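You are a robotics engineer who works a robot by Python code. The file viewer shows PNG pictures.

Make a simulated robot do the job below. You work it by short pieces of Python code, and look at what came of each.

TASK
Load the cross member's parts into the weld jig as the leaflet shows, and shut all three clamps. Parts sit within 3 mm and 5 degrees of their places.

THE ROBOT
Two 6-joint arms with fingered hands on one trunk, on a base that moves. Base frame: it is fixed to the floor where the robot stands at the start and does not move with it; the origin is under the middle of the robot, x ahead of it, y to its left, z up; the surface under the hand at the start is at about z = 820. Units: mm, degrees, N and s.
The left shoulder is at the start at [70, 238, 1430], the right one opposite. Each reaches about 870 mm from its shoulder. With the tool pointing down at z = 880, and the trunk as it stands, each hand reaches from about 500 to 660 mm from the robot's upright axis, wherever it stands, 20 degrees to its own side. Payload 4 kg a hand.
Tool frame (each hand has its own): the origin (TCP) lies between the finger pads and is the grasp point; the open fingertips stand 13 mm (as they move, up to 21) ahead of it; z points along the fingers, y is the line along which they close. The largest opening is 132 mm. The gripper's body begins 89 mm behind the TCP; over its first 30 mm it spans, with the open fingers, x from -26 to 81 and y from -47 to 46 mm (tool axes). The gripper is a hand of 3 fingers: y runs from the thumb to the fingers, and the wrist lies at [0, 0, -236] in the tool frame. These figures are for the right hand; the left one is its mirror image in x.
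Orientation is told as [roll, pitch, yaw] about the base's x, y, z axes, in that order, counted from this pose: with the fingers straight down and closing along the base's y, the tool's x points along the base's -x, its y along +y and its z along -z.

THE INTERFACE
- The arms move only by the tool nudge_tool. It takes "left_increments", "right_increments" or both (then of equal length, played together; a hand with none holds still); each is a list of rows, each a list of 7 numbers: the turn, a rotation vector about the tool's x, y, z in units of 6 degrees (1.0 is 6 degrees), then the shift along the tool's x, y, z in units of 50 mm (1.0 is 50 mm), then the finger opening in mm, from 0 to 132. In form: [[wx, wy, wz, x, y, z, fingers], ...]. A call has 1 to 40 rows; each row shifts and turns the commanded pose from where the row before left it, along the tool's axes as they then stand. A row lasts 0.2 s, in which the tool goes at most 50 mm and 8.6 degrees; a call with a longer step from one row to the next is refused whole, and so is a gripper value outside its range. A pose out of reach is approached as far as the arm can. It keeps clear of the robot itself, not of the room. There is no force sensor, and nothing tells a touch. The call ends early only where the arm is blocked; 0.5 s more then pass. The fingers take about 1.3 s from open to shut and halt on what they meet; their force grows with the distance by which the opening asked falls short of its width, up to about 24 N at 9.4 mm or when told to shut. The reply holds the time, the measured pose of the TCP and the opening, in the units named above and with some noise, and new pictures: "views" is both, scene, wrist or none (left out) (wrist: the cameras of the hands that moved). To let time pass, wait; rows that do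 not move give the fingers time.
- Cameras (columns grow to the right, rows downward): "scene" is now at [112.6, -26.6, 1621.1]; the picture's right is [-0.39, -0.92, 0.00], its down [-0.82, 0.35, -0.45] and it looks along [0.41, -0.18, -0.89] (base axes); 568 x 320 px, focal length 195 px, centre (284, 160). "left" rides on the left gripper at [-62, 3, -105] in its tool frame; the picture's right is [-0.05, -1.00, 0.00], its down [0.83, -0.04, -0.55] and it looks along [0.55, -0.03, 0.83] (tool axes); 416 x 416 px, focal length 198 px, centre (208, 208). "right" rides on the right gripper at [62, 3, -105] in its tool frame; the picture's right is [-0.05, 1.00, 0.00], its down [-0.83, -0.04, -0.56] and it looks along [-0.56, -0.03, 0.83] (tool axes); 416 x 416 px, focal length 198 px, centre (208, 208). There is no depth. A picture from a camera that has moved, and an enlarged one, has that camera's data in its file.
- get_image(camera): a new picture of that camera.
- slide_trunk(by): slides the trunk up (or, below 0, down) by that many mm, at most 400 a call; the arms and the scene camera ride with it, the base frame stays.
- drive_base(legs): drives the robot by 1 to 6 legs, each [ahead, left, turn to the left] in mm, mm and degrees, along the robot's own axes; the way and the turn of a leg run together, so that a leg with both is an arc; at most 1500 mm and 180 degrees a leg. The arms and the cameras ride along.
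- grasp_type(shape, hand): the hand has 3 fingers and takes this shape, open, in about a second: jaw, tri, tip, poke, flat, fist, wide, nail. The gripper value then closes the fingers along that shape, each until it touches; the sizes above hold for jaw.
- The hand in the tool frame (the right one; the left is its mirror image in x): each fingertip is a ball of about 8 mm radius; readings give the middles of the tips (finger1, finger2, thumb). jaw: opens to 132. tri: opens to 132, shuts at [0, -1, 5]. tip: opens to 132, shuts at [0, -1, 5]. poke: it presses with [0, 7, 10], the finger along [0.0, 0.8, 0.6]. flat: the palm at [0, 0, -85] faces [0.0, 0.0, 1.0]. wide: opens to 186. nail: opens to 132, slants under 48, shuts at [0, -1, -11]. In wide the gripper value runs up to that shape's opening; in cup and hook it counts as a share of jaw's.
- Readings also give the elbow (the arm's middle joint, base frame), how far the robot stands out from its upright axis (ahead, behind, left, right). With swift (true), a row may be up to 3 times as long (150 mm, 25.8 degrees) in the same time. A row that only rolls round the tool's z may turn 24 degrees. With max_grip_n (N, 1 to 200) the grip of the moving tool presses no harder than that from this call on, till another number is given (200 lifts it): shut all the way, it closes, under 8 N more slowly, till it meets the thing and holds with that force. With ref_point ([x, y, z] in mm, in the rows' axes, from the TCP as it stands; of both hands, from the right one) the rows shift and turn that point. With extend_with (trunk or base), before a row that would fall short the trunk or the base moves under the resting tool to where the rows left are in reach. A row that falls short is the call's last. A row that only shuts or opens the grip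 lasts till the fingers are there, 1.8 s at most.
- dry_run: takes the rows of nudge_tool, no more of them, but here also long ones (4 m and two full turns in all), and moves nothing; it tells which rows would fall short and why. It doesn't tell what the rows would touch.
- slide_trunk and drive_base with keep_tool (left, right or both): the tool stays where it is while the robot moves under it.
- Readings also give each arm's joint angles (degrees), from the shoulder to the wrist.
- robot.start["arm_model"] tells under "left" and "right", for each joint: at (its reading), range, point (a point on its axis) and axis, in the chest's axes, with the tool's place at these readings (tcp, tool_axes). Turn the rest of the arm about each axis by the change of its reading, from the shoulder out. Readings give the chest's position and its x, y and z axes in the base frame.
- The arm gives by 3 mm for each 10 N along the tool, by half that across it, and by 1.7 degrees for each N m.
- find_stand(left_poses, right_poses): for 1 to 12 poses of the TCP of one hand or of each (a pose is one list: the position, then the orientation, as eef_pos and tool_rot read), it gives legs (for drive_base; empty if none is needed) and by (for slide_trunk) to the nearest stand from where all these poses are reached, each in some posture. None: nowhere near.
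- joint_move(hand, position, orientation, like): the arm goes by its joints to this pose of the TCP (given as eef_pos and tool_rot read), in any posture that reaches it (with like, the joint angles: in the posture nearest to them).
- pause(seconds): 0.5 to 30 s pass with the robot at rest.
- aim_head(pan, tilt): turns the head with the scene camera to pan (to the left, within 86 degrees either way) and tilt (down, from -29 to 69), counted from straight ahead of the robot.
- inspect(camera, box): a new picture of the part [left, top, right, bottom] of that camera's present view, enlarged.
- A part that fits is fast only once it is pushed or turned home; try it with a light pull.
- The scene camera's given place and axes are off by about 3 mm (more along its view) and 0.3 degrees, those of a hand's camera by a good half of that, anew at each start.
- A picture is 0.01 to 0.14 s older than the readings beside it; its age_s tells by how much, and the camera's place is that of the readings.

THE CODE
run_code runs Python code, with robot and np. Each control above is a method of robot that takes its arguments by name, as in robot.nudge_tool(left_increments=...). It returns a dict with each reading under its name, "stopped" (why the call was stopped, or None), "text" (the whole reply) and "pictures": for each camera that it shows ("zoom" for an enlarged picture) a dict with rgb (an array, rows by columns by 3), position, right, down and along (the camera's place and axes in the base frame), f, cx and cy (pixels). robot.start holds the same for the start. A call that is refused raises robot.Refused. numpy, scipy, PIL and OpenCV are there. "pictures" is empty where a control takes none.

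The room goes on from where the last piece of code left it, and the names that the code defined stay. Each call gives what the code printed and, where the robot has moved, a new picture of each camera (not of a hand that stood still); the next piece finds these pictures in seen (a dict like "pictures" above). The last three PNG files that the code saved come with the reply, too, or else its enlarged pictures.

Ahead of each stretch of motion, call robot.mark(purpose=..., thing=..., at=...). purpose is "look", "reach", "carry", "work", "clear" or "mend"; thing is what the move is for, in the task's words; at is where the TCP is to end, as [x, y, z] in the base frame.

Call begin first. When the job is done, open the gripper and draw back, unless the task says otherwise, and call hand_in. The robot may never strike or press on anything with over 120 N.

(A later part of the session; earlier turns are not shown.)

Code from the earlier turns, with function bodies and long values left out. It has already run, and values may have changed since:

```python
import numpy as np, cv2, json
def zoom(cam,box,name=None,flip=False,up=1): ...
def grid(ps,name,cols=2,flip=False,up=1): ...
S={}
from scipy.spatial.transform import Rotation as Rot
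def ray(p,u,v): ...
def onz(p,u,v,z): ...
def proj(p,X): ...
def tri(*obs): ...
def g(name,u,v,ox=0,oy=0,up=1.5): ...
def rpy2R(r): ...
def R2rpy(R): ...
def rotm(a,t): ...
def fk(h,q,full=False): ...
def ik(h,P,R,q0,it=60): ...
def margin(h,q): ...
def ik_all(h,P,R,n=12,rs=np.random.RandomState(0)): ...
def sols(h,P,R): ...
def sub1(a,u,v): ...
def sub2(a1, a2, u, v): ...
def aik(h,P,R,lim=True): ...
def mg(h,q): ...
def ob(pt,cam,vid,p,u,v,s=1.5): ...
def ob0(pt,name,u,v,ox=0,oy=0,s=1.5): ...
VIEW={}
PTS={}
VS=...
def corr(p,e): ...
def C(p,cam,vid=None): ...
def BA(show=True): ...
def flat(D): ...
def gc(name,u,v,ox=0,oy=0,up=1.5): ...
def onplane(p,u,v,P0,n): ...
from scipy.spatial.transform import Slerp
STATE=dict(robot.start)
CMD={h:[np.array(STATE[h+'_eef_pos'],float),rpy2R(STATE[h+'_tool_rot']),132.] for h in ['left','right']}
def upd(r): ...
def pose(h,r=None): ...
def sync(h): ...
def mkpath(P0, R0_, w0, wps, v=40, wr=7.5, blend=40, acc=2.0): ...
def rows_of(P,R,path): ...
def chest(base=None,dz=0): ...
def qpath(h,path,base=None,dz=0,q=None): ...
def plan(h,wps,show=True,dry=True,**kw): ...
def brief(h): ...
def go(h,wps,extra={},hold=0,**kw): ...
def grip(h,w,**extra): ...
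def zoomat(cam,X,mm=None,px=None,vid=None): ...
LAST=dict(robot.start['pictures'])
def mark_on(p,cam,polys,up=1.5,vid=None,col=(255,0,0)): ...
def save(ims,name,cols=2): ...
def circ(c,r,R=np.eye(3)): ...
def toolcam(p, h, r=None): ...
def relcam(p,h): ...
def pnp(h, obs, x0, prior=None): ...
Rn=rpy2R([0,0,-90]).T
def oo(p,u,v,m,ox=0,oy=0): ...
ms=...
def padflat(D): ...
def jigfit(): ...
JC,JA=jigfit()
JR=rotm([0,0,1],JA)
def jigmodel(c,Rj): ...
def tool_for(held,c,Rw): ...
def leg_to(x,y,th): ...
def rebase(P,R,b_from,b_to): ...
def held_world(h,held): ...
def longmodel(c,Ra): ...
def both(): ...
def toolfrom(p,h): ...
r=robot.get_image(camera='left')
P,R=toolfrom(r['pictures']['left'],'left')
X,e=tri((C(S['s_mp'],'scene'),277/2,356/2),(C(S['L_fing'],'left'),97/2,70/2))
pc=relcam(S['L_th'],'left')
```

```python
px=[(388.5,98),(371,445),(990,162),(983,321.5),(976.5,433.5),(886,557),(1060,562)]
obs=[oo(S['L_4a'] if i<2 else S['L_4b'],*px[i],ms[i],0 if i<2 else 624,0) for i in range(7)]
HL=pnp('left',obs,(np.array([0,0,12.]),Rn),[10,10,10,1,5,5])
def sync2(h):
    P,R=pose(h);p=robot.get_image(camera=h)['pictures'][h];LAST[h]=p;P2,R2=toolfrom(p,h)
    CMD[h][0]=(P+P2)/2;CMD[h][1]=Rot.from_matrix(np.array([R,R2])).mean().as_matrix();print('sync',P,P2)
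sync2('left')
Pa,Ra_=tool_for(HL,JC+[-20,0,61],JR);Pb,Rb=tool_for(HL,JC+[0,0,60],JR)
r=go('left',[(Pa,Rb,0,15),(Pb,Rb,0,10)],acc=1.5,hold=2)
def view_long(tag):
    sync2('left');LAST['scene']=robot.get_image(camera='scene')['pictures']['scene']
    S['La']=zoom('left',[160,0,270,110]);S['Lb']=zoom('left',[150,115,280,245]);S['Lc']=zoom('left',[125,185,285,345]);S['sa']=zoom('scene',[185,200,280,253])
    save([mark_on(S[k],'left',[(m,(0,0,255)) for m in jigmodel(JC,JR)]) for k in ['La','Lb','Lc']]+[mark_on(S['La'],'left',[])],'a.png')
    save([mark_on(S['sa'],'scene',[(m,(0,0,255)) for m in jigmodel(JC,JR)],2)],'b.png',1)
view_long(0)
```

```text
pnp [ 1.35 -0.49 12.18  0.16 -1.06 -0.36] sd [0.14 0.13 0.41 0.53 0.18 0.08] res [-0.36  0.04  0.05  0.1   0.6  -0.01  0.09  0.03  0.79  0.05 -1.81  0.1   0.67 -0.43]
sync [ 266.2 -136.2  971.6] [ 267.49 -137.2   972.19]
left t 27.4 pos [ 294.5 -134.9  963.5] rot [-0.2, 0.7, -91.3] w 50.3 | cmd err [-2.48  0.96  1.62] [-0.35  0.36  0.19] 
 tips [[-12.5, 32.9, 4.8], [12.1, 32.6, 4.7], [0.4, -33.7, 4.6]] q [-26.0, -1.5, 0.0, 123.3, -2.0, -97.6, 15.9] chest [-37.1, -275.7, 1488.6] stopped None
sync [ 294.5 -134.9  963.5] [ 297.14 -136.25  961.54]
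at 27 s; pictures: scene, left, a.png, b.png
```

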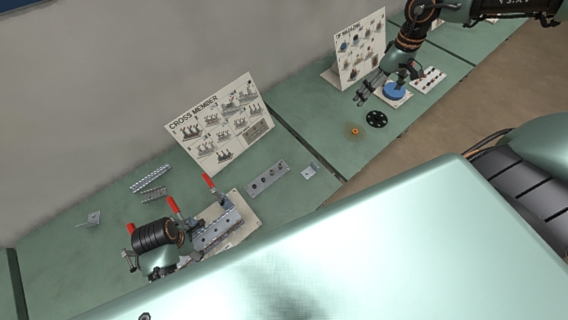

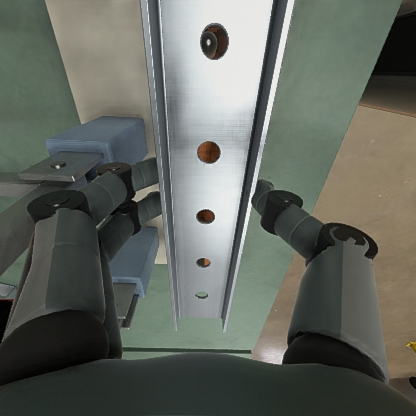

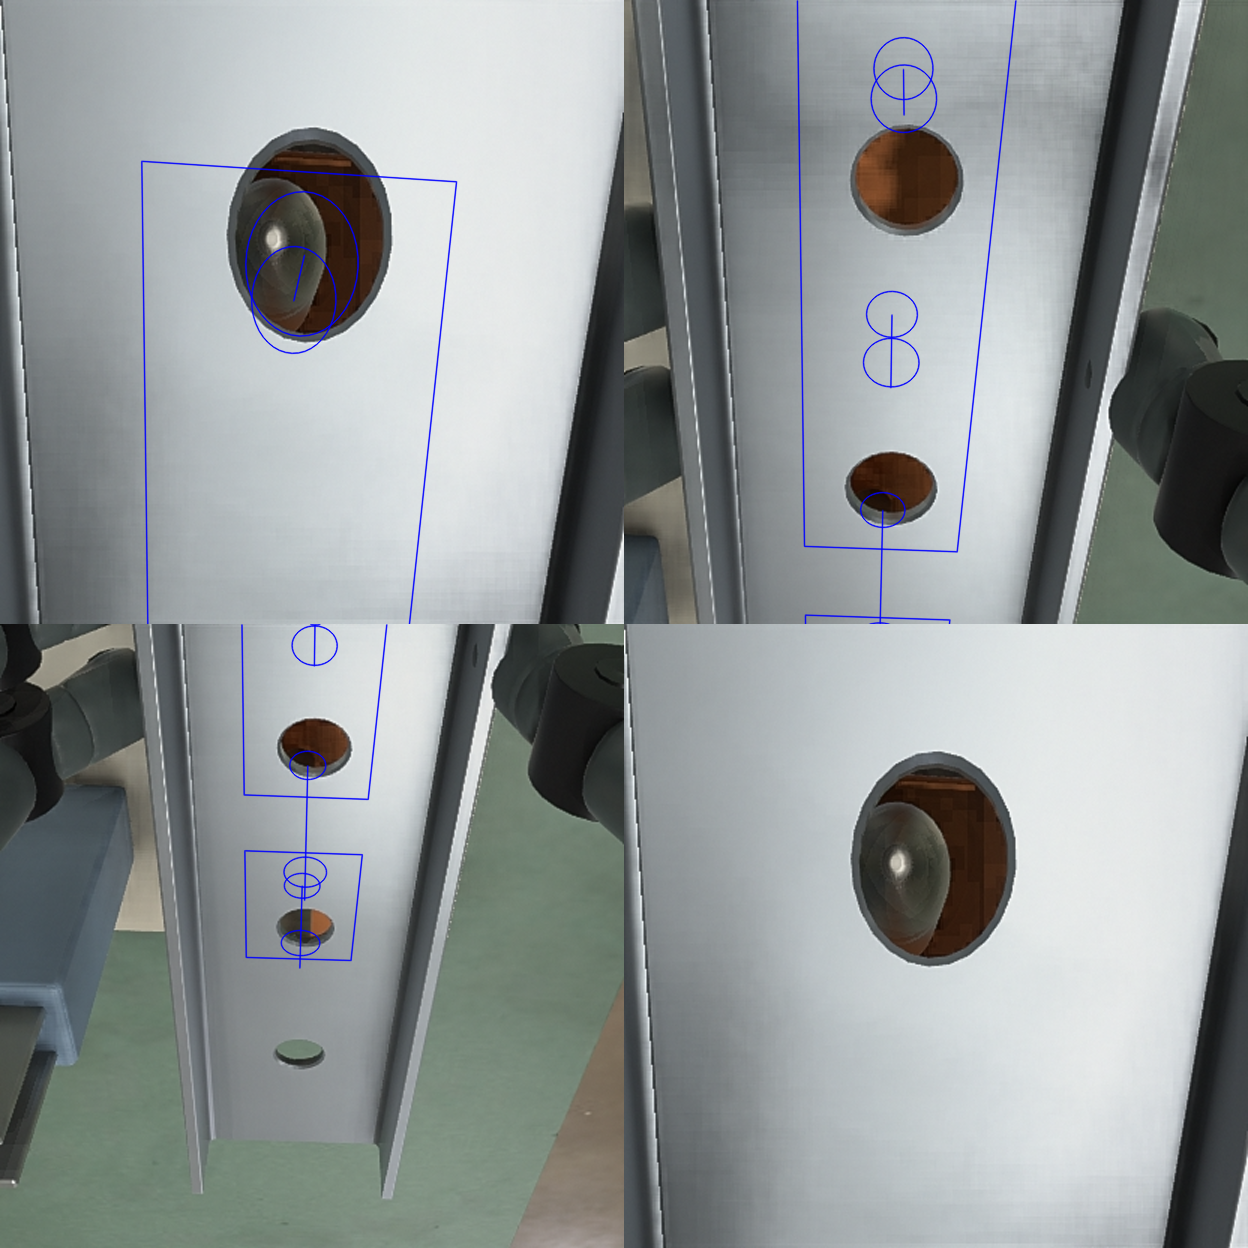

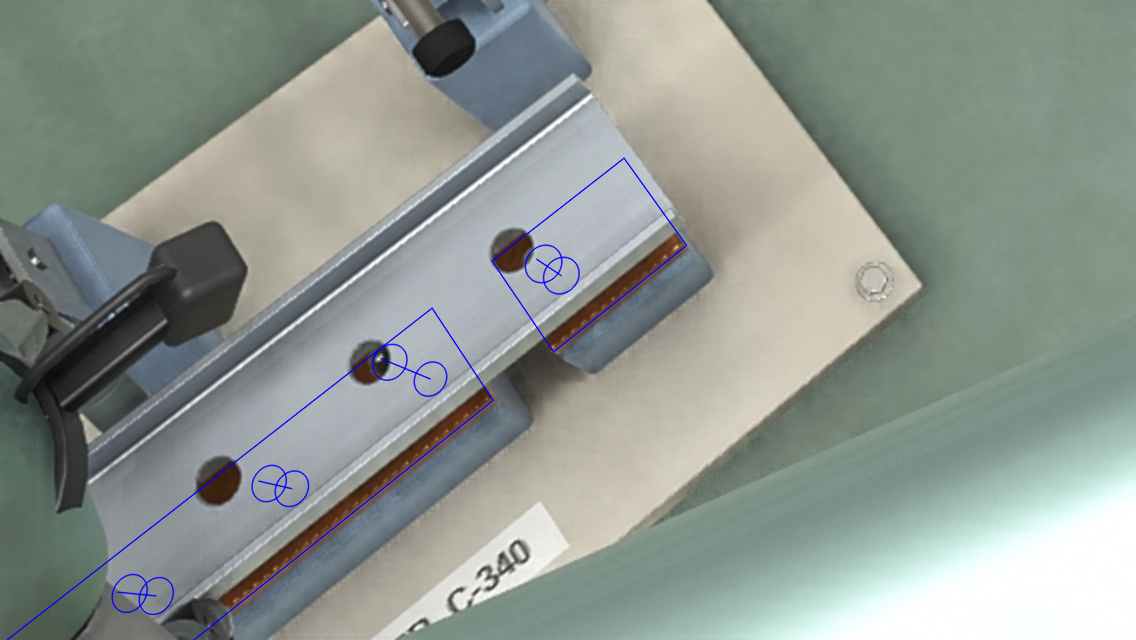

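```python
px=[(310,234.5),(907,180),(891,487.5),(305,927.5),(299.5,1054)]
obs=[oo(S['La'],*px[0],ms[0]),oo(S['Lb'],*px[1],ms[1],624),oo(S['Lb'],*px[2],ms[2],624),oo(S['Lc'],*px[3],ms[3],0,624),oo(S['Lc'],*px[4],ms[4],0,624),oo(S['Lc'],196,1194,ms[5],0,624),oo(S['Lc'],392,1199,ms[6],0,624)]
HL=pnp('left',obs,(np.array([0,0,12.]),Rn),[10,10,10,1,5,5])
def relworld(p,h):
    # picture placed by the present best tool pose, so that held part and scene share one frame
    P,R=CMD[h][:2];q=relcam(p,h);q=dict(q)
    q['position']=P+R@q['position']
    for k in('right','down','along'): q[k]=R@q[k]
    return q
P,R=CMD['left'][:2];c=P+R@HL[0];Rw=R@HL[1];print(c,Rot.from_matrix(Rw).as_euler('xyz',degrees=True))
pin=onz(relworld(S['La'],'left'),270/1.5,250/1.5,JC[2]+42);print('pin-75',pin,'hole',c+Rw@[0,-75,0])
e=onplane(relworld(S['Lc'],'left'),311/1.5,(922-624)/1.5,JC+JR@[0,125,0],JR[:,1]);print('pin125 near side',e,'centre x',e[0]+5.8,'hole',c+Rw@[0,125,0])
print('pad end',onz(relworld(S['La'],'left'),315/1.5,155/1.5,JC[2]))
save([mark_on(zoom('left',[170,230,240,300]),'left',[],2),mark_on(zoom('left',[170,180,240,250]),'left',[],2)],'a.png')
```

```text
pnp [ 1.29 -0.47 12.31  0.05 -0.87 -0.28] sd [0.08 0.09 0.27 0.48 0.13 0.06] res [-0.3   0.06  0.12 -0.09  0.48  0.19  0.66 -0.01  0.08  0.11 -1.94 -0.05  0.96 -0.41]
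[ 295.34 -134.12  950.23] [-0.14  0.2  -1.01]
pin-75 [ 297.16 -209.74  931.72] hole [ 294.03 -209.11  950.41]
pin125 near side [295.02  -9.22 905.95] centre x 300.82071313170087 hole [297.54  -9.14 949.92]
pad end [ 292.16 -222.26  889.72]
at 27 s; pictures: a.png
```

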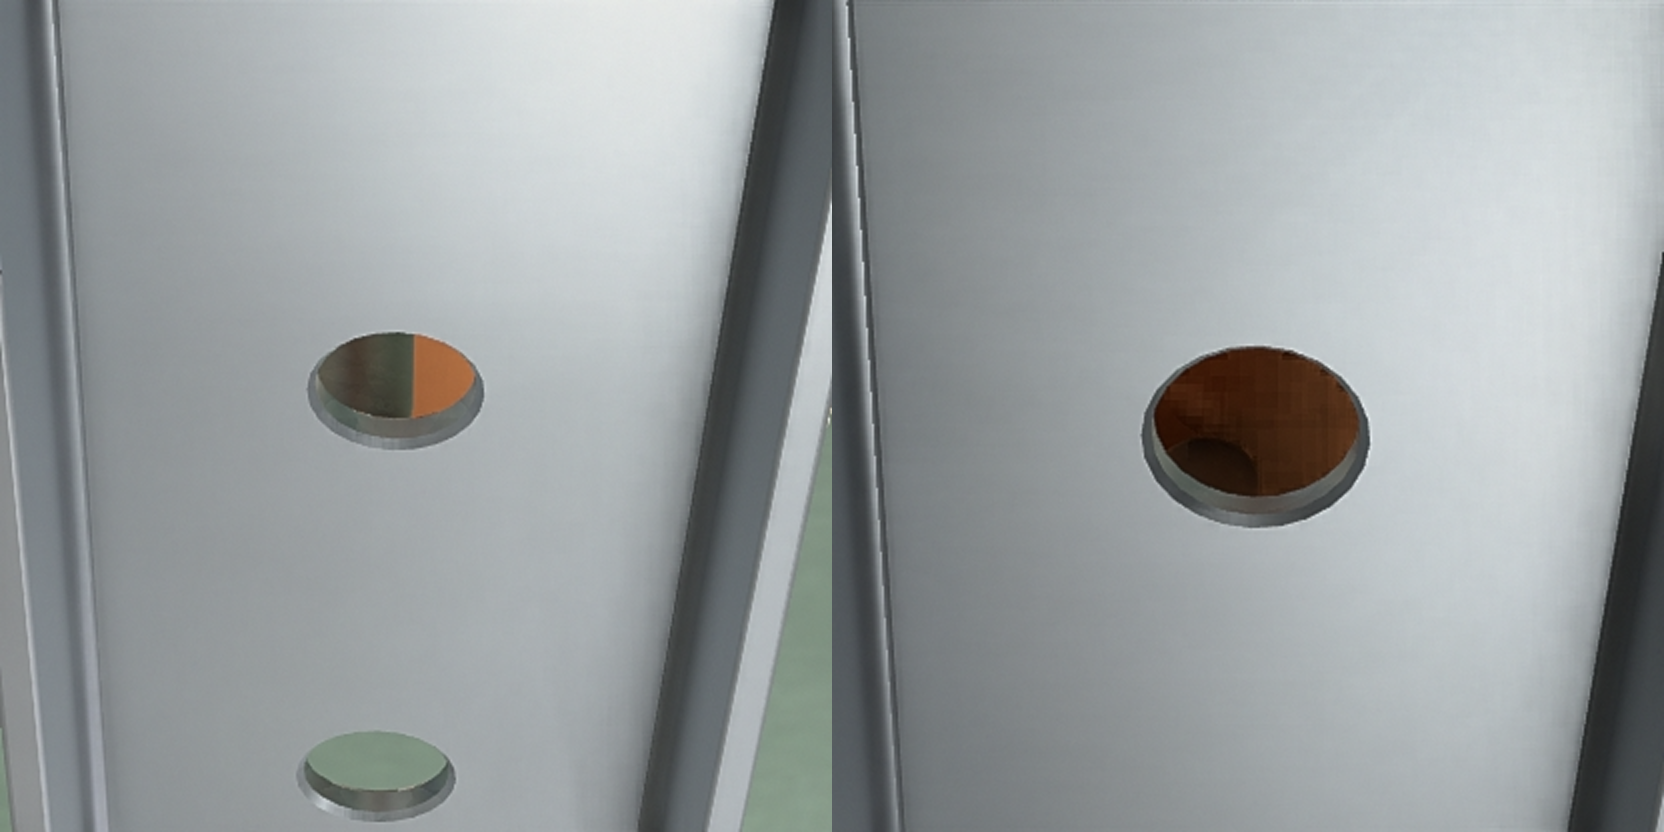

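```python
P,R=CMD['left'][:2]
r=go('left',[(P+[3.2,-0.6,-3],R,0,5),(P+[3.2,-0.6,-22],R,0,6)],acc=1)
def view2():
    LAST['left']=robot.get_image(camera='left')['pictures']['left']
    S['La']=zoom('left',[160,0,270,110]);S['Lb']=zoom('left',[150,115,280,245]);S['Lc']=zoom('left',[125,185,285,345]);S['Ld']=zoom('left',[165,235,245,315])
    grid([S[k] for k in ['La','Lb','Lc','Ld']],'a.png',up=1.5)
    S['sa']=zoom('scene',[185,200,280,253],'b.png',up=2)
view2()
```

```text
left t 29.4 pos [ 299.7 -135.3  938.7] rot [-0.1, 0.7, -91.3] w 50.3 | cmd err [ 0.68  0.87 -1.82] [-0.03 -0.05 -0.01] 
 tips [[-12.5, 32.9, 4.8], [12.1, 32.6, 4.7], [0.4, -33.7, 4.6]] q [-25.3, -1.3, 0.0, 118.7, -1.8, -93.7, 16.2] chest [-36.5, -276.0, 1488.9] stopped None
at 29 s; pictures: scene, left, a.png, b.png
```

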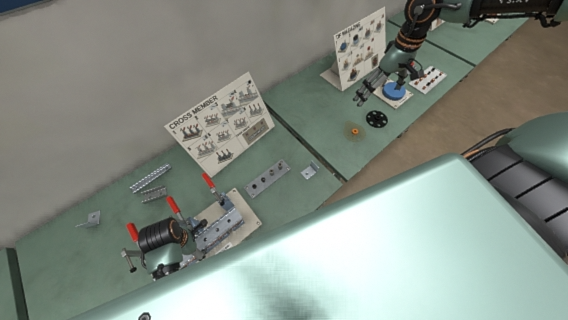

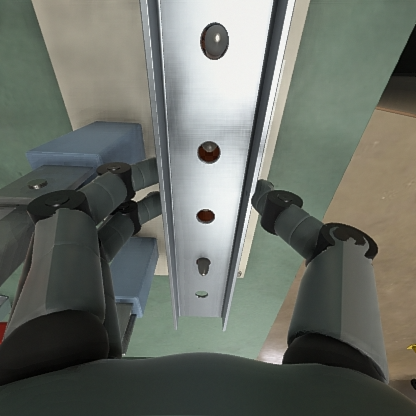

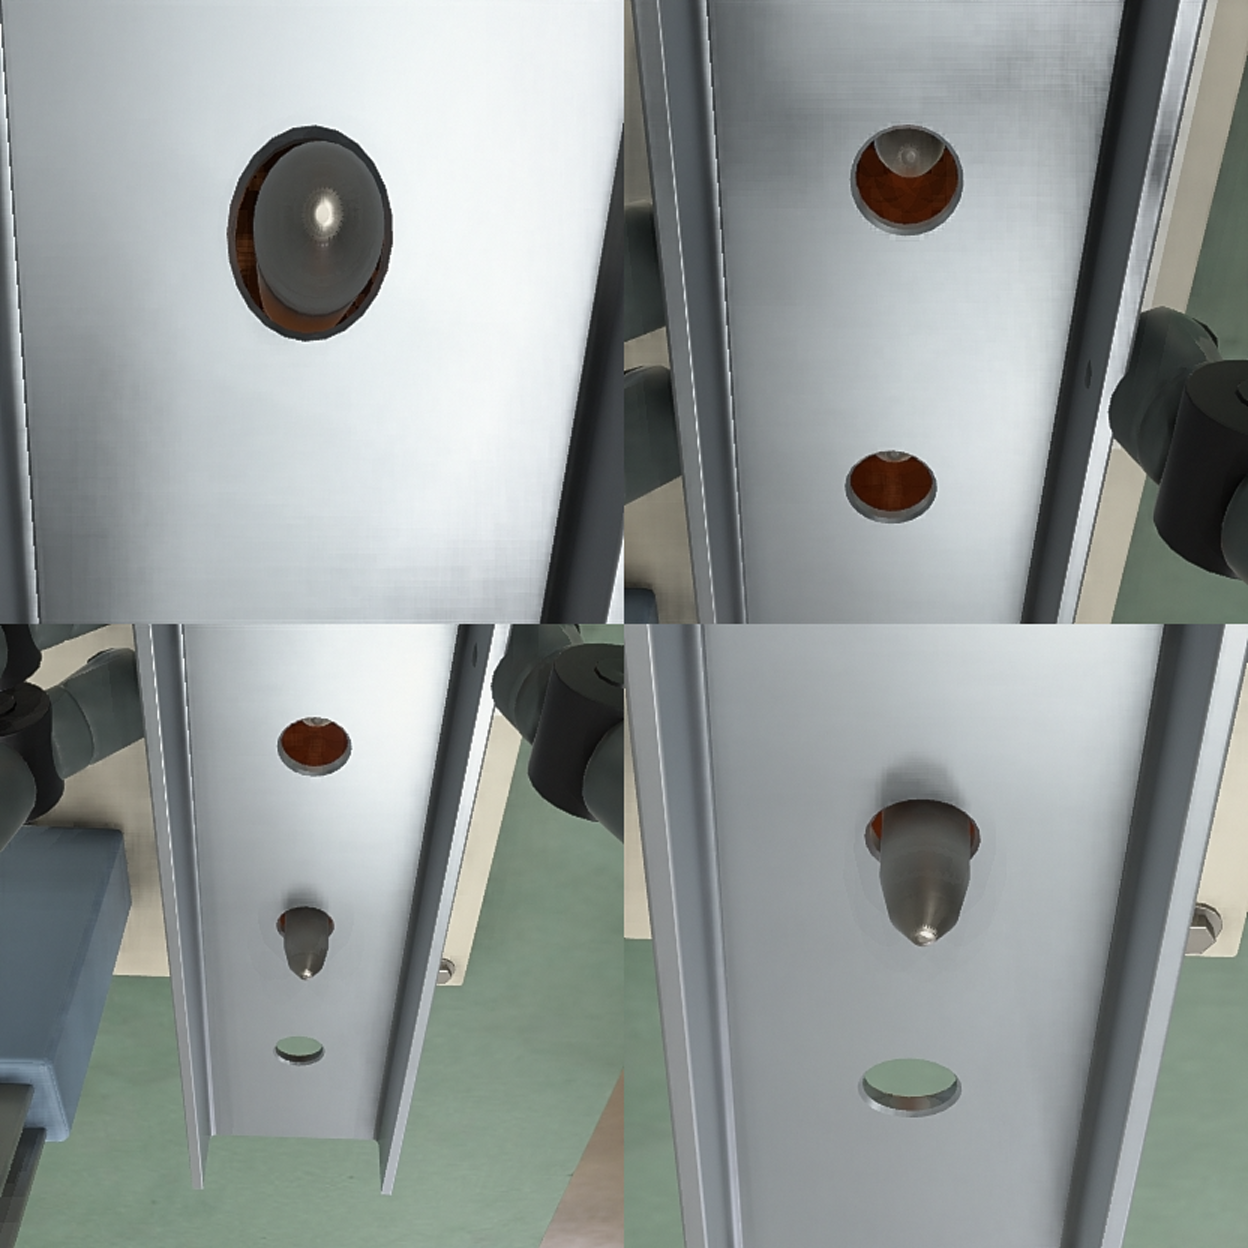

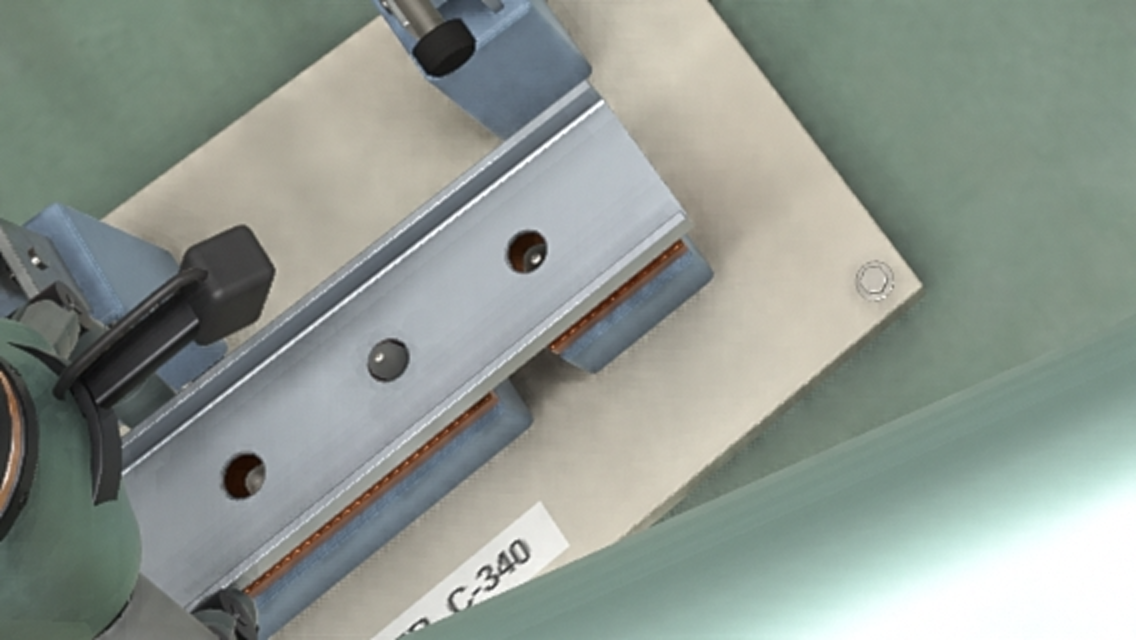

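```python
P,R=CMD['left'][:2]
r=go('left',[(P+[-0.4,0,-35.5],R,0,6)],acc=1)
view2()
```

```text
left t 31.0 pos [ 298.5 -136.6  905.3] rot [-0.1, 0.7, -91.3] w 50.3 | cmd err [-0.12 -0.43  0.28] [-0.03 -0.05 -0.01] 
 tips [[-12.5, 32.9, 4.8], [12.1, 32.6, 4.7], [0.4, -33.7, 4.6]] q [-24.7, -1.3, 0.0, 112.1, -1.9, -87.6, 16.4] chest [-36.7, -275.8, 1489.0] stopped None
at 31 s; pictures: scene, left, a.png, b.png
```

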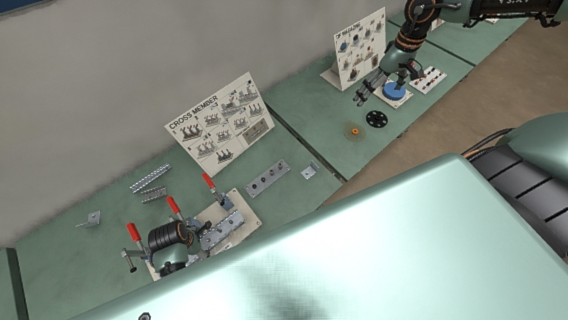

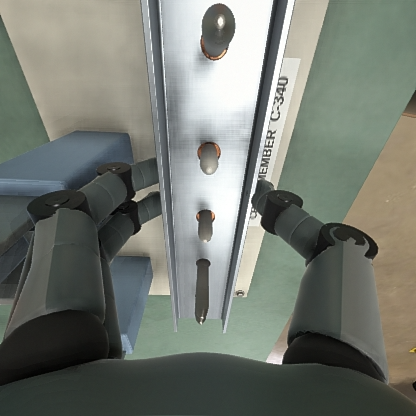

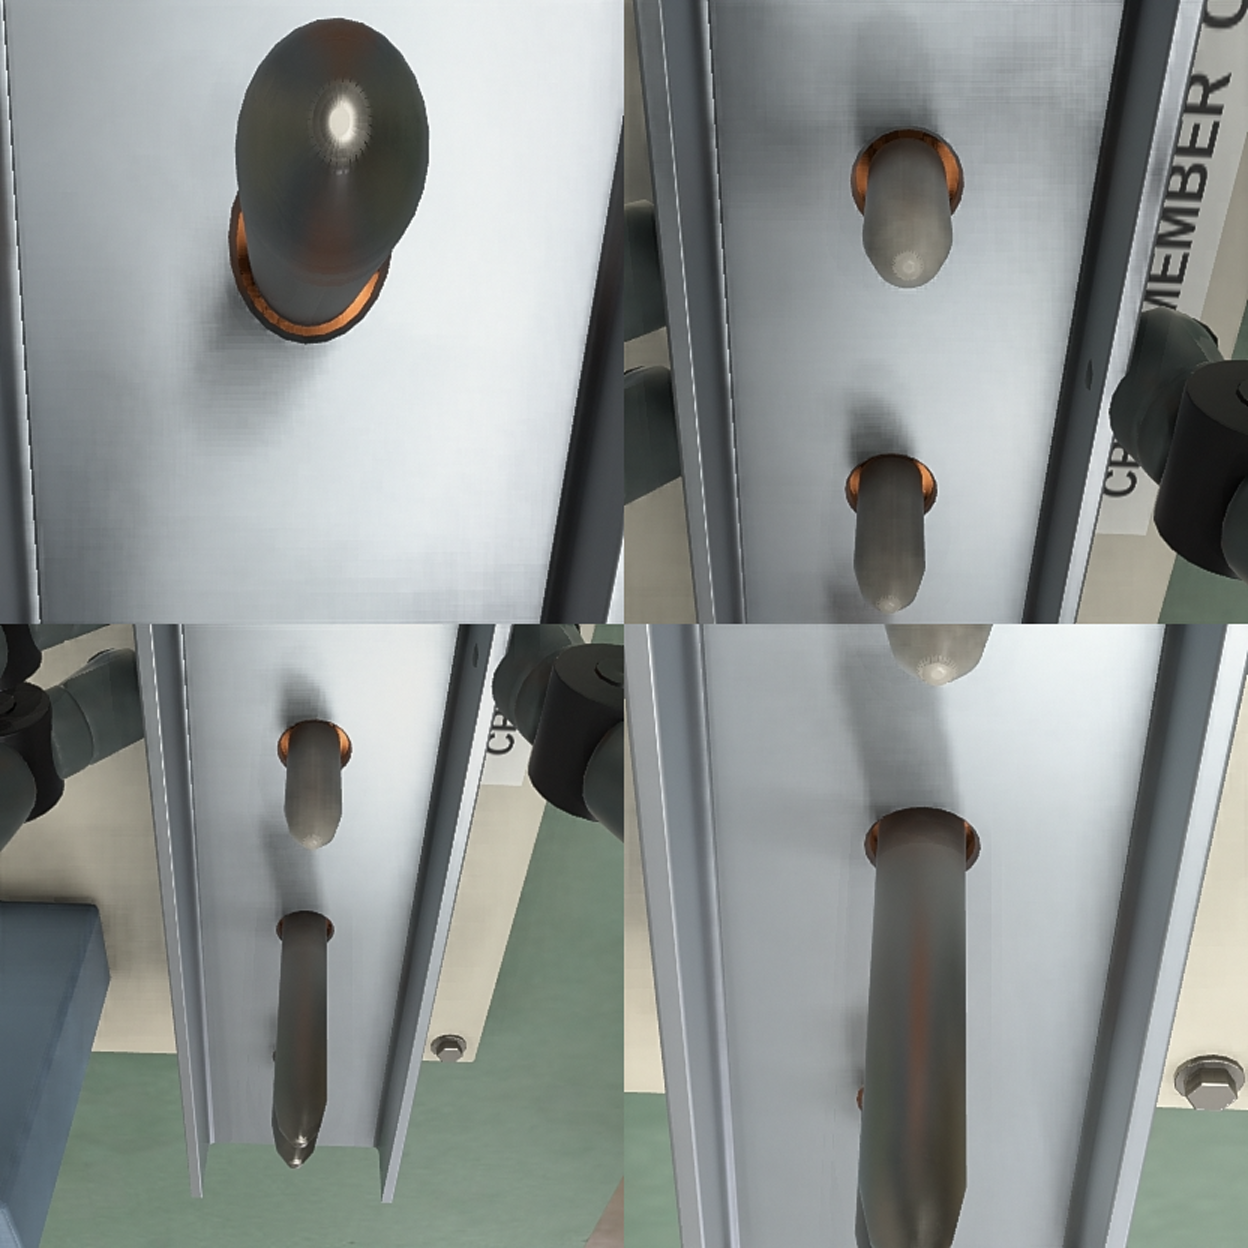

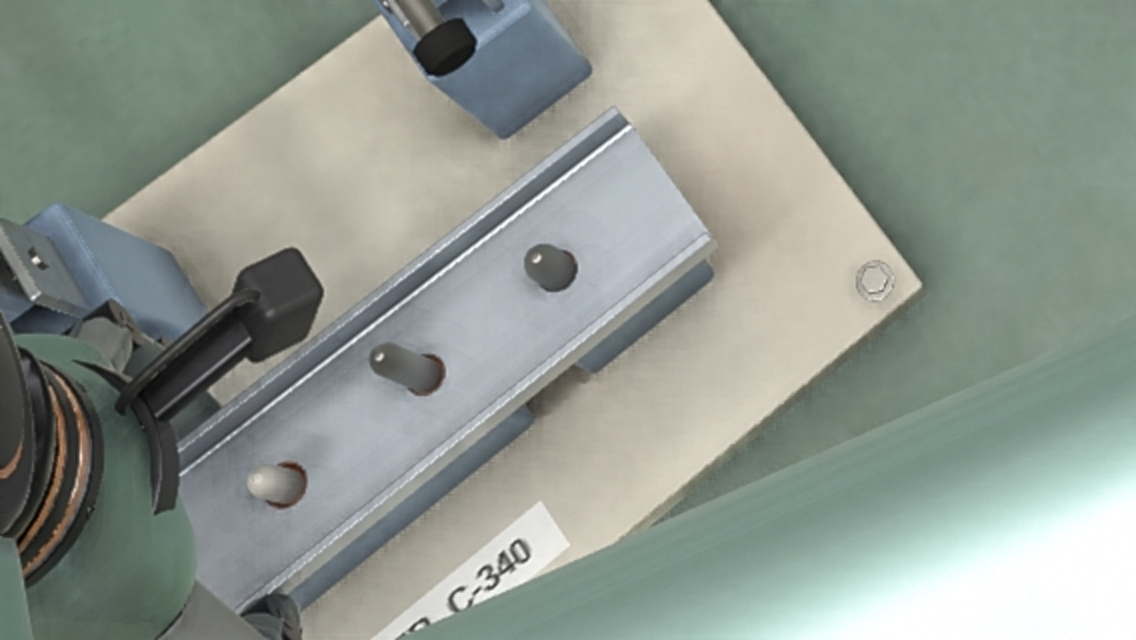

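```python
P,R=CMD['left'][:2]
px=[(310,236),(907,183),(891,490),(305,929.5)]
obs=[oo(S['La'],*px[0],ms[0]),oo(S['Lb'],*px[1],ms[1],624),oo(S['Lb'],*px[2],ms[2],624),oo(S['Lc'],*px[3],ms[3],0,624),oo(S['Lc'],196,1198,ms[5],0,624),oo(S['Lc'],392,1203,ms[6],0,624)]
HL=pnp('left',obs,(np.array([0,0,12.]),Rn),[10,10,10,1,5,5])
for k,uv,a in [('Lb',(908-624,267),-24),('Lb',(888.5-624,607),24),('Lc',(300,1145-624),75),('Lc',(296,1164-624),125)]:
    X=onplane(relcam(S[k],'left'),uv[0]/1.5,uv[1]/1.5,HL[0]+HL[1]@[0,a,0],HL[1][:,1]);print(a,HL[1].T@(X-HL[0]))
def hand_spheres(h,w):
    sx=-1 if h=='left' else 1;o=[];t=w/2+8
    dip=t+13*min(1,(132-w)/60+.0)*(1 if w<76 else .75)-0;pip=min(60,43+w*.18)
    for x,sy in [(12,1),(-12,1),(0,-1)]:
        ch=np.array([[x,sy*t,4.5],[x,sy*dip,-14],[x,sy*pip,-47],[x,sy*30,-92]]);rr=[8,10,11.5,12]
        for i in range(3):
            for s in np.linspace(0,1,5): o.append(np.r_[ch[i]*(1-s)+ch[i+1]*s,rr[i]*(1-s)+rr[i+1]*s-(1.5 if 0<s<1 and i>0 else 0)])
    for y in np.linspace(-20,20,5): o.append([0,y,-113,27.5])
    for z in np.linspace(-165,-260,6): o.append([0,0,z,41])
    for y in (-8,14): o.append([sx*66,y,-112,17])
    o.append([sx*45,0,-120,14]);o.append([sx*50,0,-145,12])
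    return np.array(o,float)
def box(n0,n1,a0,a1,z0,z1): return (np.array([n0,a0,z0],float),np.array([n1,a1,z1],float))
def obstacles(open_=(True,True,True),pins=True):
    O={}
    for i,(a,pf) in enumerate([(150,24.5),(0,57.5),(-150,24.5)]):
        O['post%d'%i]=box(66,106,a-20,a+20,820,941);O['plate%d'%i]=box(71,101,a-15,a+15,940,968)
        if open_[i]:
            O['arm%d'%i]=box(78,93,a-6,a+6,950,1055);O['pad%d'%i]=box(pf,pf+10,a-9,a+9,1031,1049);O['spin%d'%i]=box(pf,104,a-4.5,a+4.5,1035,1045);O['handle%d'%i]=box(100,214,a-9,a+9,945,976)
        else:
            O['arm%d'%i]=box(-12,93,a-6,a+6,895,975);O['handle%d'%i]=box(70,100,a-9,a+9,950,1085)
    if pins:
        for a,hh in [(-125,32),(-75,52),(75,52),(125,32)]: O['pin%d'%a]=box(-6,6,a-6,a+6,880,889.7+hh)
    O['leaf1']=box(250,420,-600,-150,820,900);O['leaf2']=box(280,420,-600,-150,900,1000);O['leaf3']=box(315,420,-600,-150,1000,1140)
    O['wall']=box(540,600,-900,900,0,2000)
    return O
def clear(h,path,held=None,O=None,sub=3):
    O=O or obstacles();best={}
    pp=[tuple(CMD[h])]+list(path)
    for i in range(len(pp)-1):
        sl=Slerp([0,1],Rot.from_matrix(np.array([pp[i][1],pp[i+1][1]])))
        for s in np.linspace(0,1,sub+1)[1:]:
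            P=pp[i][0]*(1-s)+pp[i+1][0]*s;R=sl(s).as_matrix();w=pp[i][2]*(1-s)+pp[i+1][2]*s
            if held is not None: w=STATE[h+'_width']
            sp=hand_spheres(h,w)
            for tag,sp in [('',sp)]+([('held-',held)] if held is not None else []):
                X=(P+sp[:,:3]@R.T-[JC[0],JC[1],0])@JR
                for k,(lo,hi) in O.items():
                    d=(np.linalg.norm(np.maximum(0,np.maximum(lo-X,X-hi)),axis=1)-sp[:,3]).min()
                    if d<best.get(tag+k,(1e9,))[0]: best[tag+k]=(round(float(d),1),i)
    print('clear',sorted(best.items(),key=lambda x:x[1])[:6])
def J(n,a,z): return np.r_[(JC+JR@[n,a,0])[:2],z]
SC=(PTS['sh0']+PTS['sh1'])/2;d=PTS['sh0']-PTS['sh1'];sang=np.degrees(np.arctan2(-d[0],d[1]));print(SC,sang)
CMD['left'][2]=66
wps=[(P+[-2,0,28],None,66,20),(J(-14,25,975),[0,0,-91],66,30),(J(-5,70,1003),None,66),(J(140,75,1003),[0,0,-96],66),([SC[0],SC[1],1000],[0,0,sang-90],66)]
path,rows=plan('left',wps,v=42);clear('left',path)
```

```text
pnp [ 1.43 -0.49 11.81  0.06 -0.73 -0.29] sd [0.08 0.09 0.27 0.48 0.14 0.07] res [-0.32  0.17  0.14 -0.6   0.51  0.46  0.68  0.54 -2.14 -0.22  1.19 -0.56]
-24 [  0.01 -24.    25.63]
24 [ 0.18 24.   25.16]
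75 [ 0.13 75.   47.08]
125 [  0.15 125.    26.67]
[641.24 -59.13 823.03] -19.365630655409777
[ 298. -136.  910.] [ -0.   1. -91.] 66 ([-24.0, -1.0, 0.0, 112.0, -2.0, -89.0, 16.0], 22)
[ 297. -135.  925.] [ -0.   1. -91.] 66 ([-24.0, -1.0, 0.0, 115.0, -2.0, -91.0, 16.0], 22)
[ 292. -127.  946.] [ -0.   0. -91.] 66 ([-26.0, 1.0, 0.0, 120.0, 0.0, -95.0, 17.0], 20)
[ 287. -109.  970.] [ -0.   0. -91.] 66 ([-28.0, 7.0, 0.0, 126.0, 6.0, -98.0, 21.0], 17)
[291. -84. 990.] [ -0.   0. -91.] 66 ([-29.0, 18.0, 0.0, 129.0, 16.0, -99.0, 28.0], 15)
[ 315.  -66. 1001.] [  0.   0. -92.] 66 ([-26.0, 27.0, 0.0, 128.0, 24.0, -98.0, 33.0], 16)
[ 354.  -63. 1003.] [  0.   0. -93.] 66 ([-19.0, 28.0, 0.0, 122.0, 27.0, -100.0, 30.0], 15)
[ 395.  -63. 1003.] [  0.   0. -95.] 66 ([-12.0, 27.0, 0.0, 116.0, 27.0, -101.0, 25.0], 14)
[ 436.  -62. 1003.] [  0.   0. -96.] 66 ([-4.0, 26.0, 0.0, 108.0, 26.0, -102.0, 20.0], 13)
[ 477.  -61. 1002.] [  0.   0. -99.] 66 ([3.0, 25.0, 0.0, 100.0, 25.0, -102.0, 13.0], 13)
[ 519.  -61. 1002.] [   0.    0. -101.] 66 ([11.0, 23.0, 0.0, 90.0, 23.0, -101.0, 7.0], 14)
[ 560.  -60. 1001.] [   0.    0. -104.] 66 ([18.0, 22.0, 0.0, 80.0, 21.0, -99.0, 0.0], 16)
[ 601.  -60. 1001.] [   0.    0. -107.] 66 ([27.0, 20.0, 0.0, 67.0, 18.0, -95.0, -7.0], 20)
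[ 631.  -59. 1000.] [   0.    0. -109.] 66 ([34.0, 19.0, 0.0, 55.0, 16.0, -91.0, -12.0], 24)
[ 641.  -59. 1000.] [   0.    0. -109.] 66 ([37.0, 19.0, 0.0, 51.0, 15.0, -90.0, -13.0], 25)
every row is in reach
left fingertips at the last pose, as now bent (base frame): [[668.0, -83.0, 996.0], [676.0, -60.0, 996.0], [609.0, -49.0, 997.0]]
clear [('post1', (-0.0, 0)), ('plate1', (2.5, 0)), ('pad1', (6.8, 4)), ('spin1', (9.1, 1)), ('arm1', (9.8, 0)), ('handle1', (31.5, 0))]
at 31 s; pictures: scene
```

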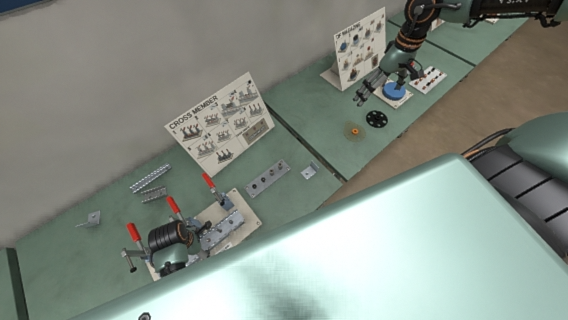

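```python
robot.mark(purpose='clear',thing='long channel',at=J(-14,25,975).tolist())
r=grip('left',63)
robot.mark(purpose='reach',thing='short channel',at=[float(SC[0]),float(SC[1]),847.])
wps=[(P+[-2,0,28],None,63,20),(J(-16,25,975),[0,0,-91],63,30),(J(-8,70,1003),None,63),(J(140,75,1003),[0,0,-96],63),([SC[0],SC[1],1000],[0,0,sang-90],63)]
r=go('left',wps,v=42)
```

```text
left t 32.0 pos [ 298.  -137.   903.7] rot [-0.1, 0.7, -91.3] w 62.4 | cmd err [-0.62 -0.83 -1.32] [-0.03 -0.05 -0.01] 
 tips [[-12.3, 38.8, 4.8], [11.4, 38.9, 4.6], [-0.4, -40.5, 4.4]] q [-24.7, -1.4, 0.0, 111.9, -1.9, -87.5, 16.4] chest [-37.7, -275.0, 1489.2] stopped None
left t 35.5 pos [ 640.9  -60.7 1001.8] rot [0.0, -0.1, -109.7] w 62.4 | cmd err [-0.34 -1.57  1.8 ] [-0.09  0.03 -0.33] 
 tips [[-12.3, 38.8, 4.8], [11.4, 38.9, 4.6], [0.0, -40.6, 4.6]] q [34.9, 19.5, 0.0, 55.3, 16.0, -91.6, -12.6] chest [-36.1, -276.2, 1489.9] stopped None
at 35 s; pictures: scene, left
```

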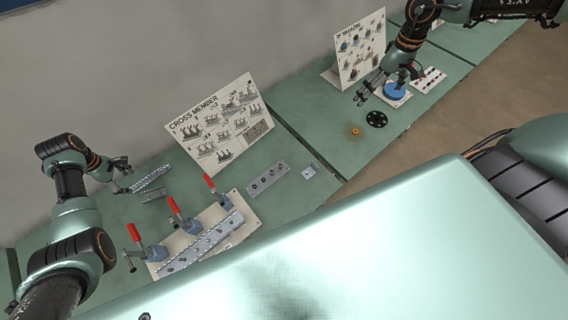

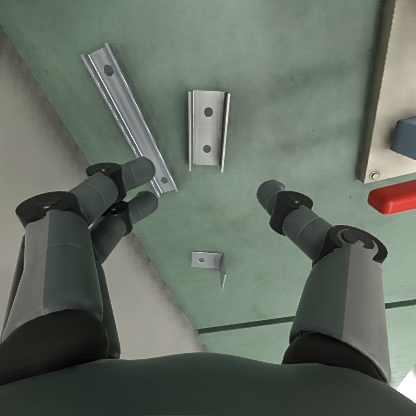

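```python
LAST.update(seen)
def armpts(h,q,base=None,dz=0):
    c,Rc=chest(base,dz);P,R,pts,ax=fk(h,q,True);pts=pts@Rc.T+c
    a=(Rc@ax[4]);e2=pts[5]+a*((pts[3]-pts[5])@a)
    o=[np.r_[pts[3],58]]+[np.r_[pts[1]*(1-s)+pts[3]*s,55] for s in np.linspace(0,1,8)]+[np.r_[e2*(1-s)+pts[5]*s,50] for s in np.linspace(0,1,14)]
    return np.array(o),pts
def armclear(h,path,base=None,dz=0,O=None,q=None):
    O=O or obstacles();best={}
    for i,q in enumerate(qpath(h,path,base,dz,q)):
        if q is None: print('unreach',i);continue
        sp,pts=armpts(h,q,base,dz);X=(sp[:,:3]-[JC[0],JC[1],0])@JR
        for k,(lo,hi) in O.items():
            d=(np.linalg.norm(np.maximum(0,np.maximum(lo-X,X-hi)),axis=1)-sp[:,3]).min()
            if d<best.get(k,(1e9,))[0]: best[k]=(round(float(d),1),i)
    print('arm',sorted(best.items(),key=lambda x:x[1])[:3],'last q',np.round(q) if q is not None else None,'elbow',pts[3] if q is not None else None)
for dz in (-100,-110,-120,-130): armclear('left',[(np.array([SC[0],SC[1],847]),rpy2R([0,0,sang-90]),60)],dz=dz)
S['L5a']=zoom('left',[160,80,260,180]);S['L5b']=zoom('left',[50,35,210,195]);S['L5c']=zoom('left',[175,235,245,305])
save([mark_on(S[k],'left',[PTS[n] for n in ['sh0','sh1','th0','b1h','b1c0','b1c1']]) for k in ['L5a','L5b','L5c']],'a.png')
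S['s5']=zoom('scene',[115,190,275,285]);
save([mark_on(S['s5'],'scene',longmodel(JC+[0,0,3],JR),2.5)],'b.png',1)
```

```text
arm [('arm0', (46.9, 0)), ('spin0', (54.6, 0)), ('pad0', (60.7, 0))] last q [ 41.  17.   0.  35.  13. -78. -16.] elbow [ 339.69  -46.85 1180.  ]
arm [('arm0', (36.0, 0)), ('spin0', (44.4, 0)), ('pad0', (47.1, 0))] last q [ 40.  17.   0.  38.  13. -80. -15.] elbow [ 335.62  -43.65 1165.72]
arm [('arm0', (26.5, 0)), ('pad0', (34.6, 0)), ('spin0', (34.7, 0))] last q [ 39.  18.   0.  42.  14. -83. -15.] elbow [ 332.55  -40.81 1152.68]
arm [('arm0', (17.8, 0)), ('pad0', (22.6, 0)), ('spin0', (25.9, 0))] last q [ 38.  18.   0.  45.  14. -85. -14.] elbow [ 330.23  -38.24 1140.51]
at 35 s; pictures: a.png, b.png
```

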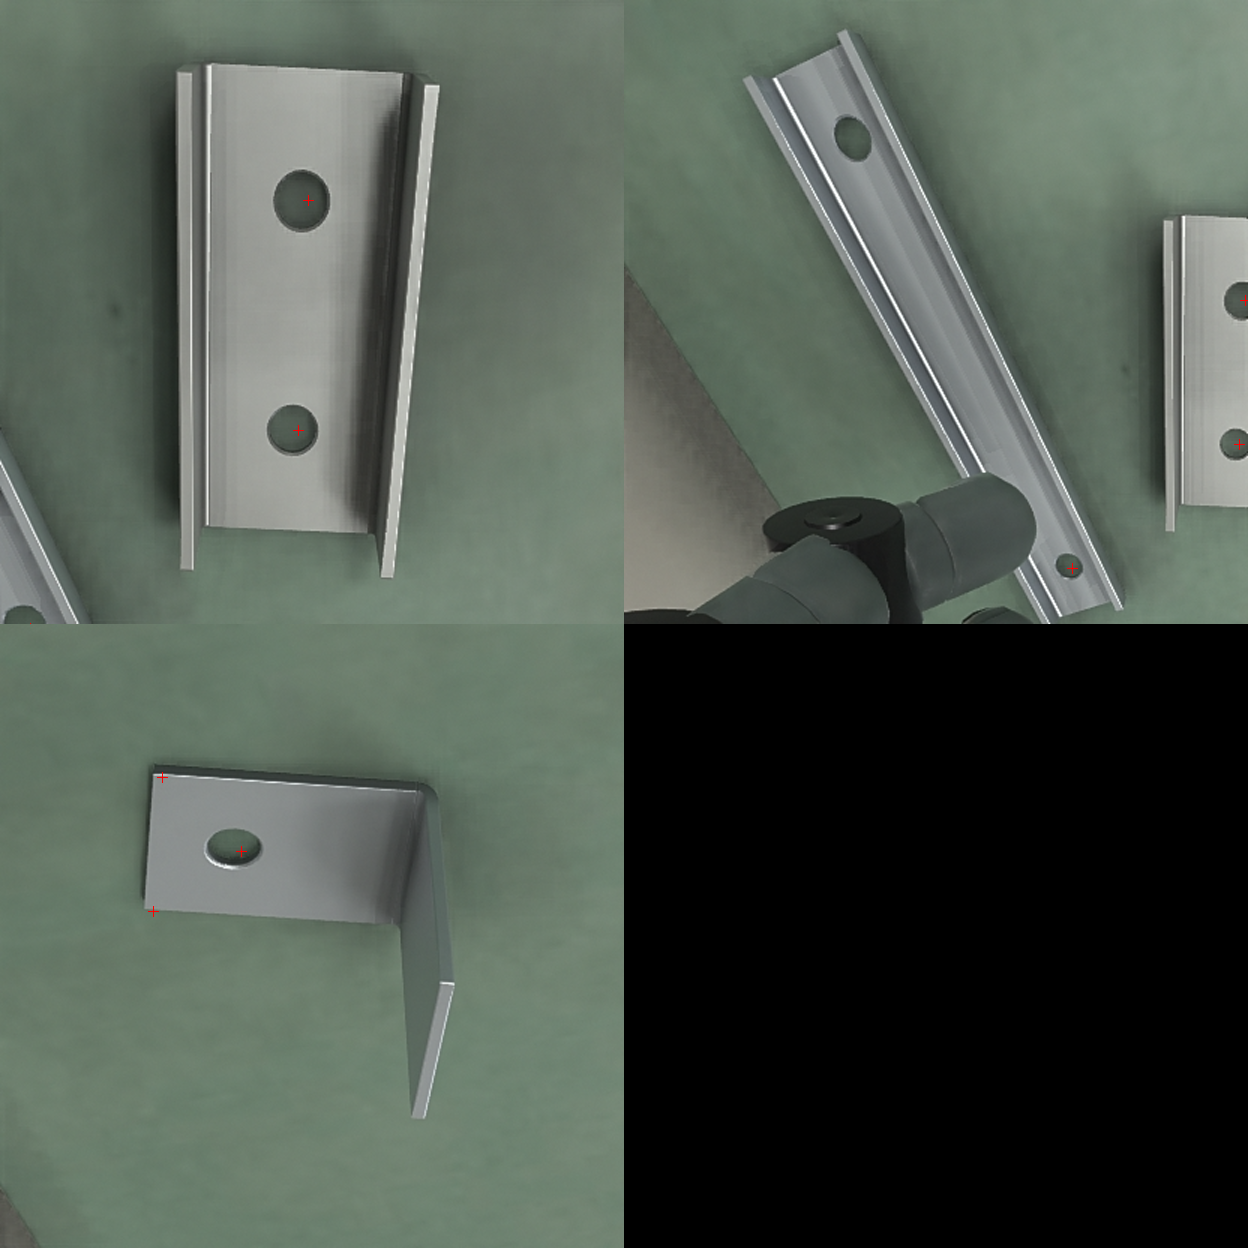

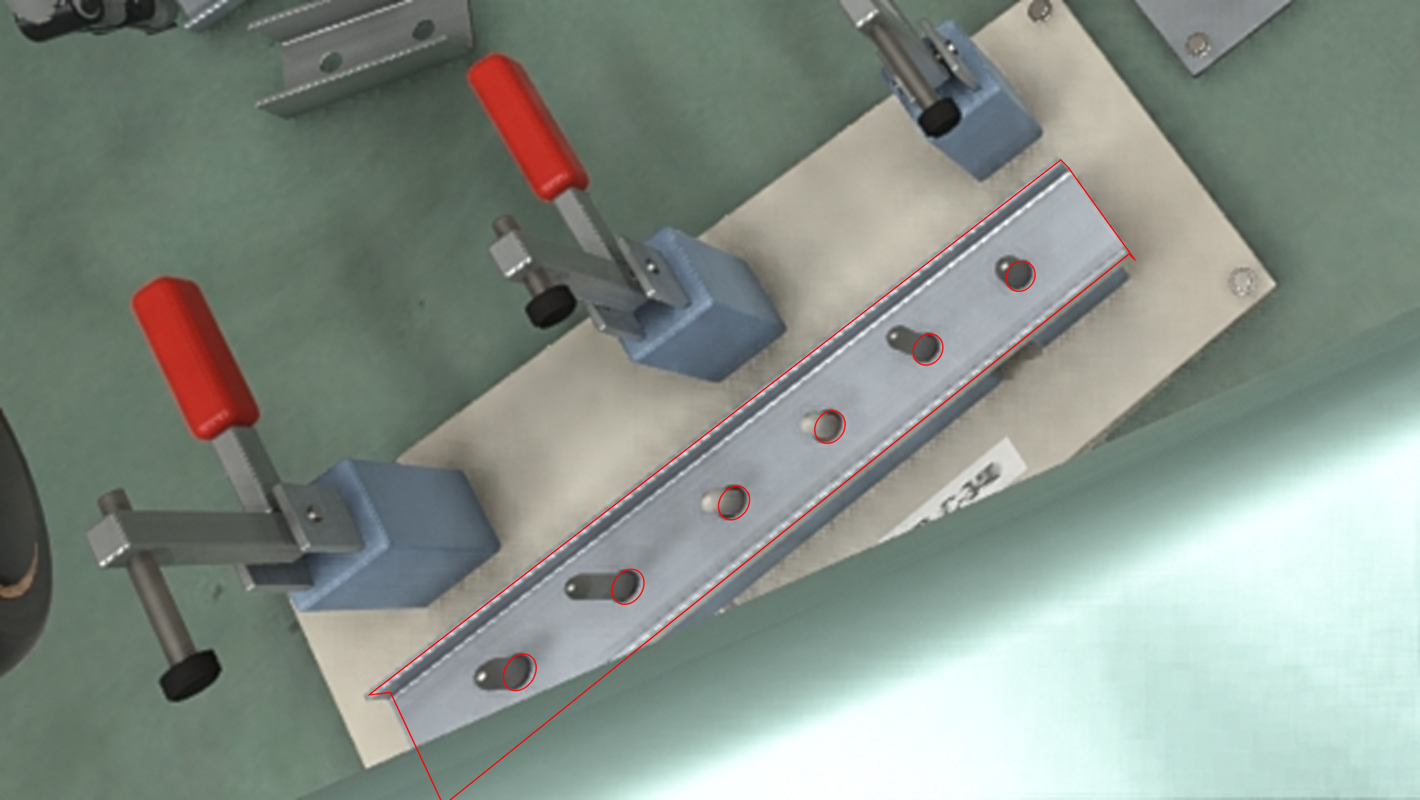

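```python
VS['left']=VS['right']=np.array([1.1,1.1,1.1,.08,.08,.08])
for n,k,uv in [('sh1','L5a',(301.5,200.5)),('sh0','L5a',(293,430)),('sc2','L5a',(439,86)),('sc0','L5a',(181,569)),('sc1','L5a',(393,577)),('sc3','L5a',(177,72)),('th1','L5b',(852.5-624,138)),('th0','L5b',(1069-624,565.5)),('tc1','L5b',(1123-624,608)),('tc2','L5b',(743-624,79)),('tc3','L5b',(847-624,30)),('b1h','L5c',(234,849-624)),('b1c1','L5c',(153,773-624)),('b1c0','L5c',(146,908-624)),('b1c3','L5c',(454,984-624)),('b1c2','L5c',(424,1118-624))]:
    ob(n,'left','left5',S[k],uv[0]/1.5,uv[1]/1.5,1.2)
ob0('th1','s3',722,569,0,480);ob0('sc3','s3',690,682,0,480);ob0('tc2','s3',742,526,0,480);ob0('tc3','s3',763,567,0,480)
BA(['s','t','b1']);print(VIEW['left5'])
armclear('left',[(pose('left')[0]+[0,0,-105],pose('left')[1],60)],dz=-105)
```

```text
scene [-0.33 -4.32  2.26 -0.11 -0.48 -0.12] +- [1.91 2.11 1.45 0.14 0.12 0.09]
left [ 0.87  0.98  0.75 -0.04 -0.02 -0.  ] +- [0.94 0.95 0.97 0.11 0.11 0.12]
right [-0.79  0.26 -0.61 -0.01  0.01 -0.06] +- [1.43 1.18 1.86 0.14 0.14 0.13]
rms 0.3391159197878704 bad []
b1c0 [755.48 197.43 822.52] [1.1  0.96 1.21]
b1c1 [738.52 154.92 822.22] [1.06 0.93 1.17]
b1c2 [695.64 221.46 874.89] [1.   0.92 1.03]
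b1c3 [678.45 179.14 874.75] [0.96 0.86 1.06]
b1h [728.67 183.43 822.79] [1.05 0.9  1.07]
sc0 [679.5  -21.74 849.28] [1.   0.88 1.11]
sc1 [634.83  -6.44 849.42] [0.94 0.86 1.11]
sc2 [603.22 -96.57 850.06] [0.96 0.89 1.18]
sc3 [ 647.83 -112.06  849.08] [1.13 0.9  2.8 ]
sh0 [649.27 -36.51 822.68] [0.98 0.86 1.09]
sh1 [633.43 -81.93 822.65] [0.98 0.87 1.1 ]
sl1 [ 369.27 -521.44  871.36] [1.27 1.73 3.12]
sl2 [ 368.3  -571.72  871.46] [1.31 2.   3.32]
tb0 [ 344.61 -599.27  830.77] [1.36 2.19 3.57]
tb1 [ 348.23 -392.86  830.65] [1.19 1.39 2.91]
tb2 [ 394.33 -393.97  831.49] [1.26 1.41 3.  ]
tc0 [744.92  11.99 833.17] [1.08 1.27 1.73]
tc1 [711.01  10.61 832.76] [1.03 0.95 1.22]
tc2 [ 752.19 -178.59  830.33] [3.26 1.58 5.69]
tc3 [ 716.72 -178.75  833.76] [2.19 1.38 4.4 ]
th0 [728.7   -8.33 822.41] [1.06 0.93 1.11]
th1 [ 732.84 -158.5   823.21] [2.58 1.23 4.98]
[ 0.87  0.11 -0.46 -0.01  0.03 -0.02]
arm [('arm0', (37.7, 0)), ('pad0', (40.3, 0)), ('spin0', (45.7, 0))] last q [ 37.  19.   0.  51.  15. -90. -13.] elbow [ 326.64  -33.34 1162.44]
at 35 s; pictures: none, as the robot has not moved
```

```python
SC=(PTS['sh0']+PTS['sh1'])/2;d=PTS['sh0']-PTS['sh1'];sang=np.degrees(np.arctan2(-d[0],d[1]))
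r=upd(robot.slide_trunk(by=-112));brief('left');sync2('left');sync('right')
Rg=rpy2R([0,0,sang-90]);G=np.array([SC[0],SC[1],848.5])+Rg[:,1]*.5
r=go('left',[(G,Rg,60,15)],acc=1.5)
LAST['left']=robot.get_image(camera='left')['pictures']['left']
S['La']=zoom('left',[85,50,345,310],'a.png',up=2.5)
```

```text
left t 37.3 pos [639.6 -59.1 890.9] rot [0.1, 0.1, -109.4] w 62.4 | cmd err [  -1.64    0.03 -109.1 ] [ 0.06 -0.13 -0.03] 
 tips [[-12.3, 38.8, 4.8], [11.4, 38.9, 4.6], [0.0, -40.6, 4.6]] q [34.7, 19.6, 0.0, 55.6, 16.0, -91.7, -12.4] chest [-35.8, -275.4, 1376.8] stopped None
sync [639.6 -59.1 890.9] [641.71 -60.32 890.98]
left t 38.6 pos [641.7 -60.7 845.8] rot [-0.2, 0.0, -109.1] w 61.2 | cmd err [-0.12 -1.32 -2.7 ] [0.07 0.19 0.13] 
 tips [[-12.1, 38.1, 5.1], [11.4, 38.9, 4.6], [0.1, -38.7, 4.0]] q [37.2, 18.0, 0.0, 44.1, 14.3, -82.9, -13.9] chest [-35.4, -275.7, 1376.8] stopped None
at 39 s; pictures: scene, right, left, a.png
```

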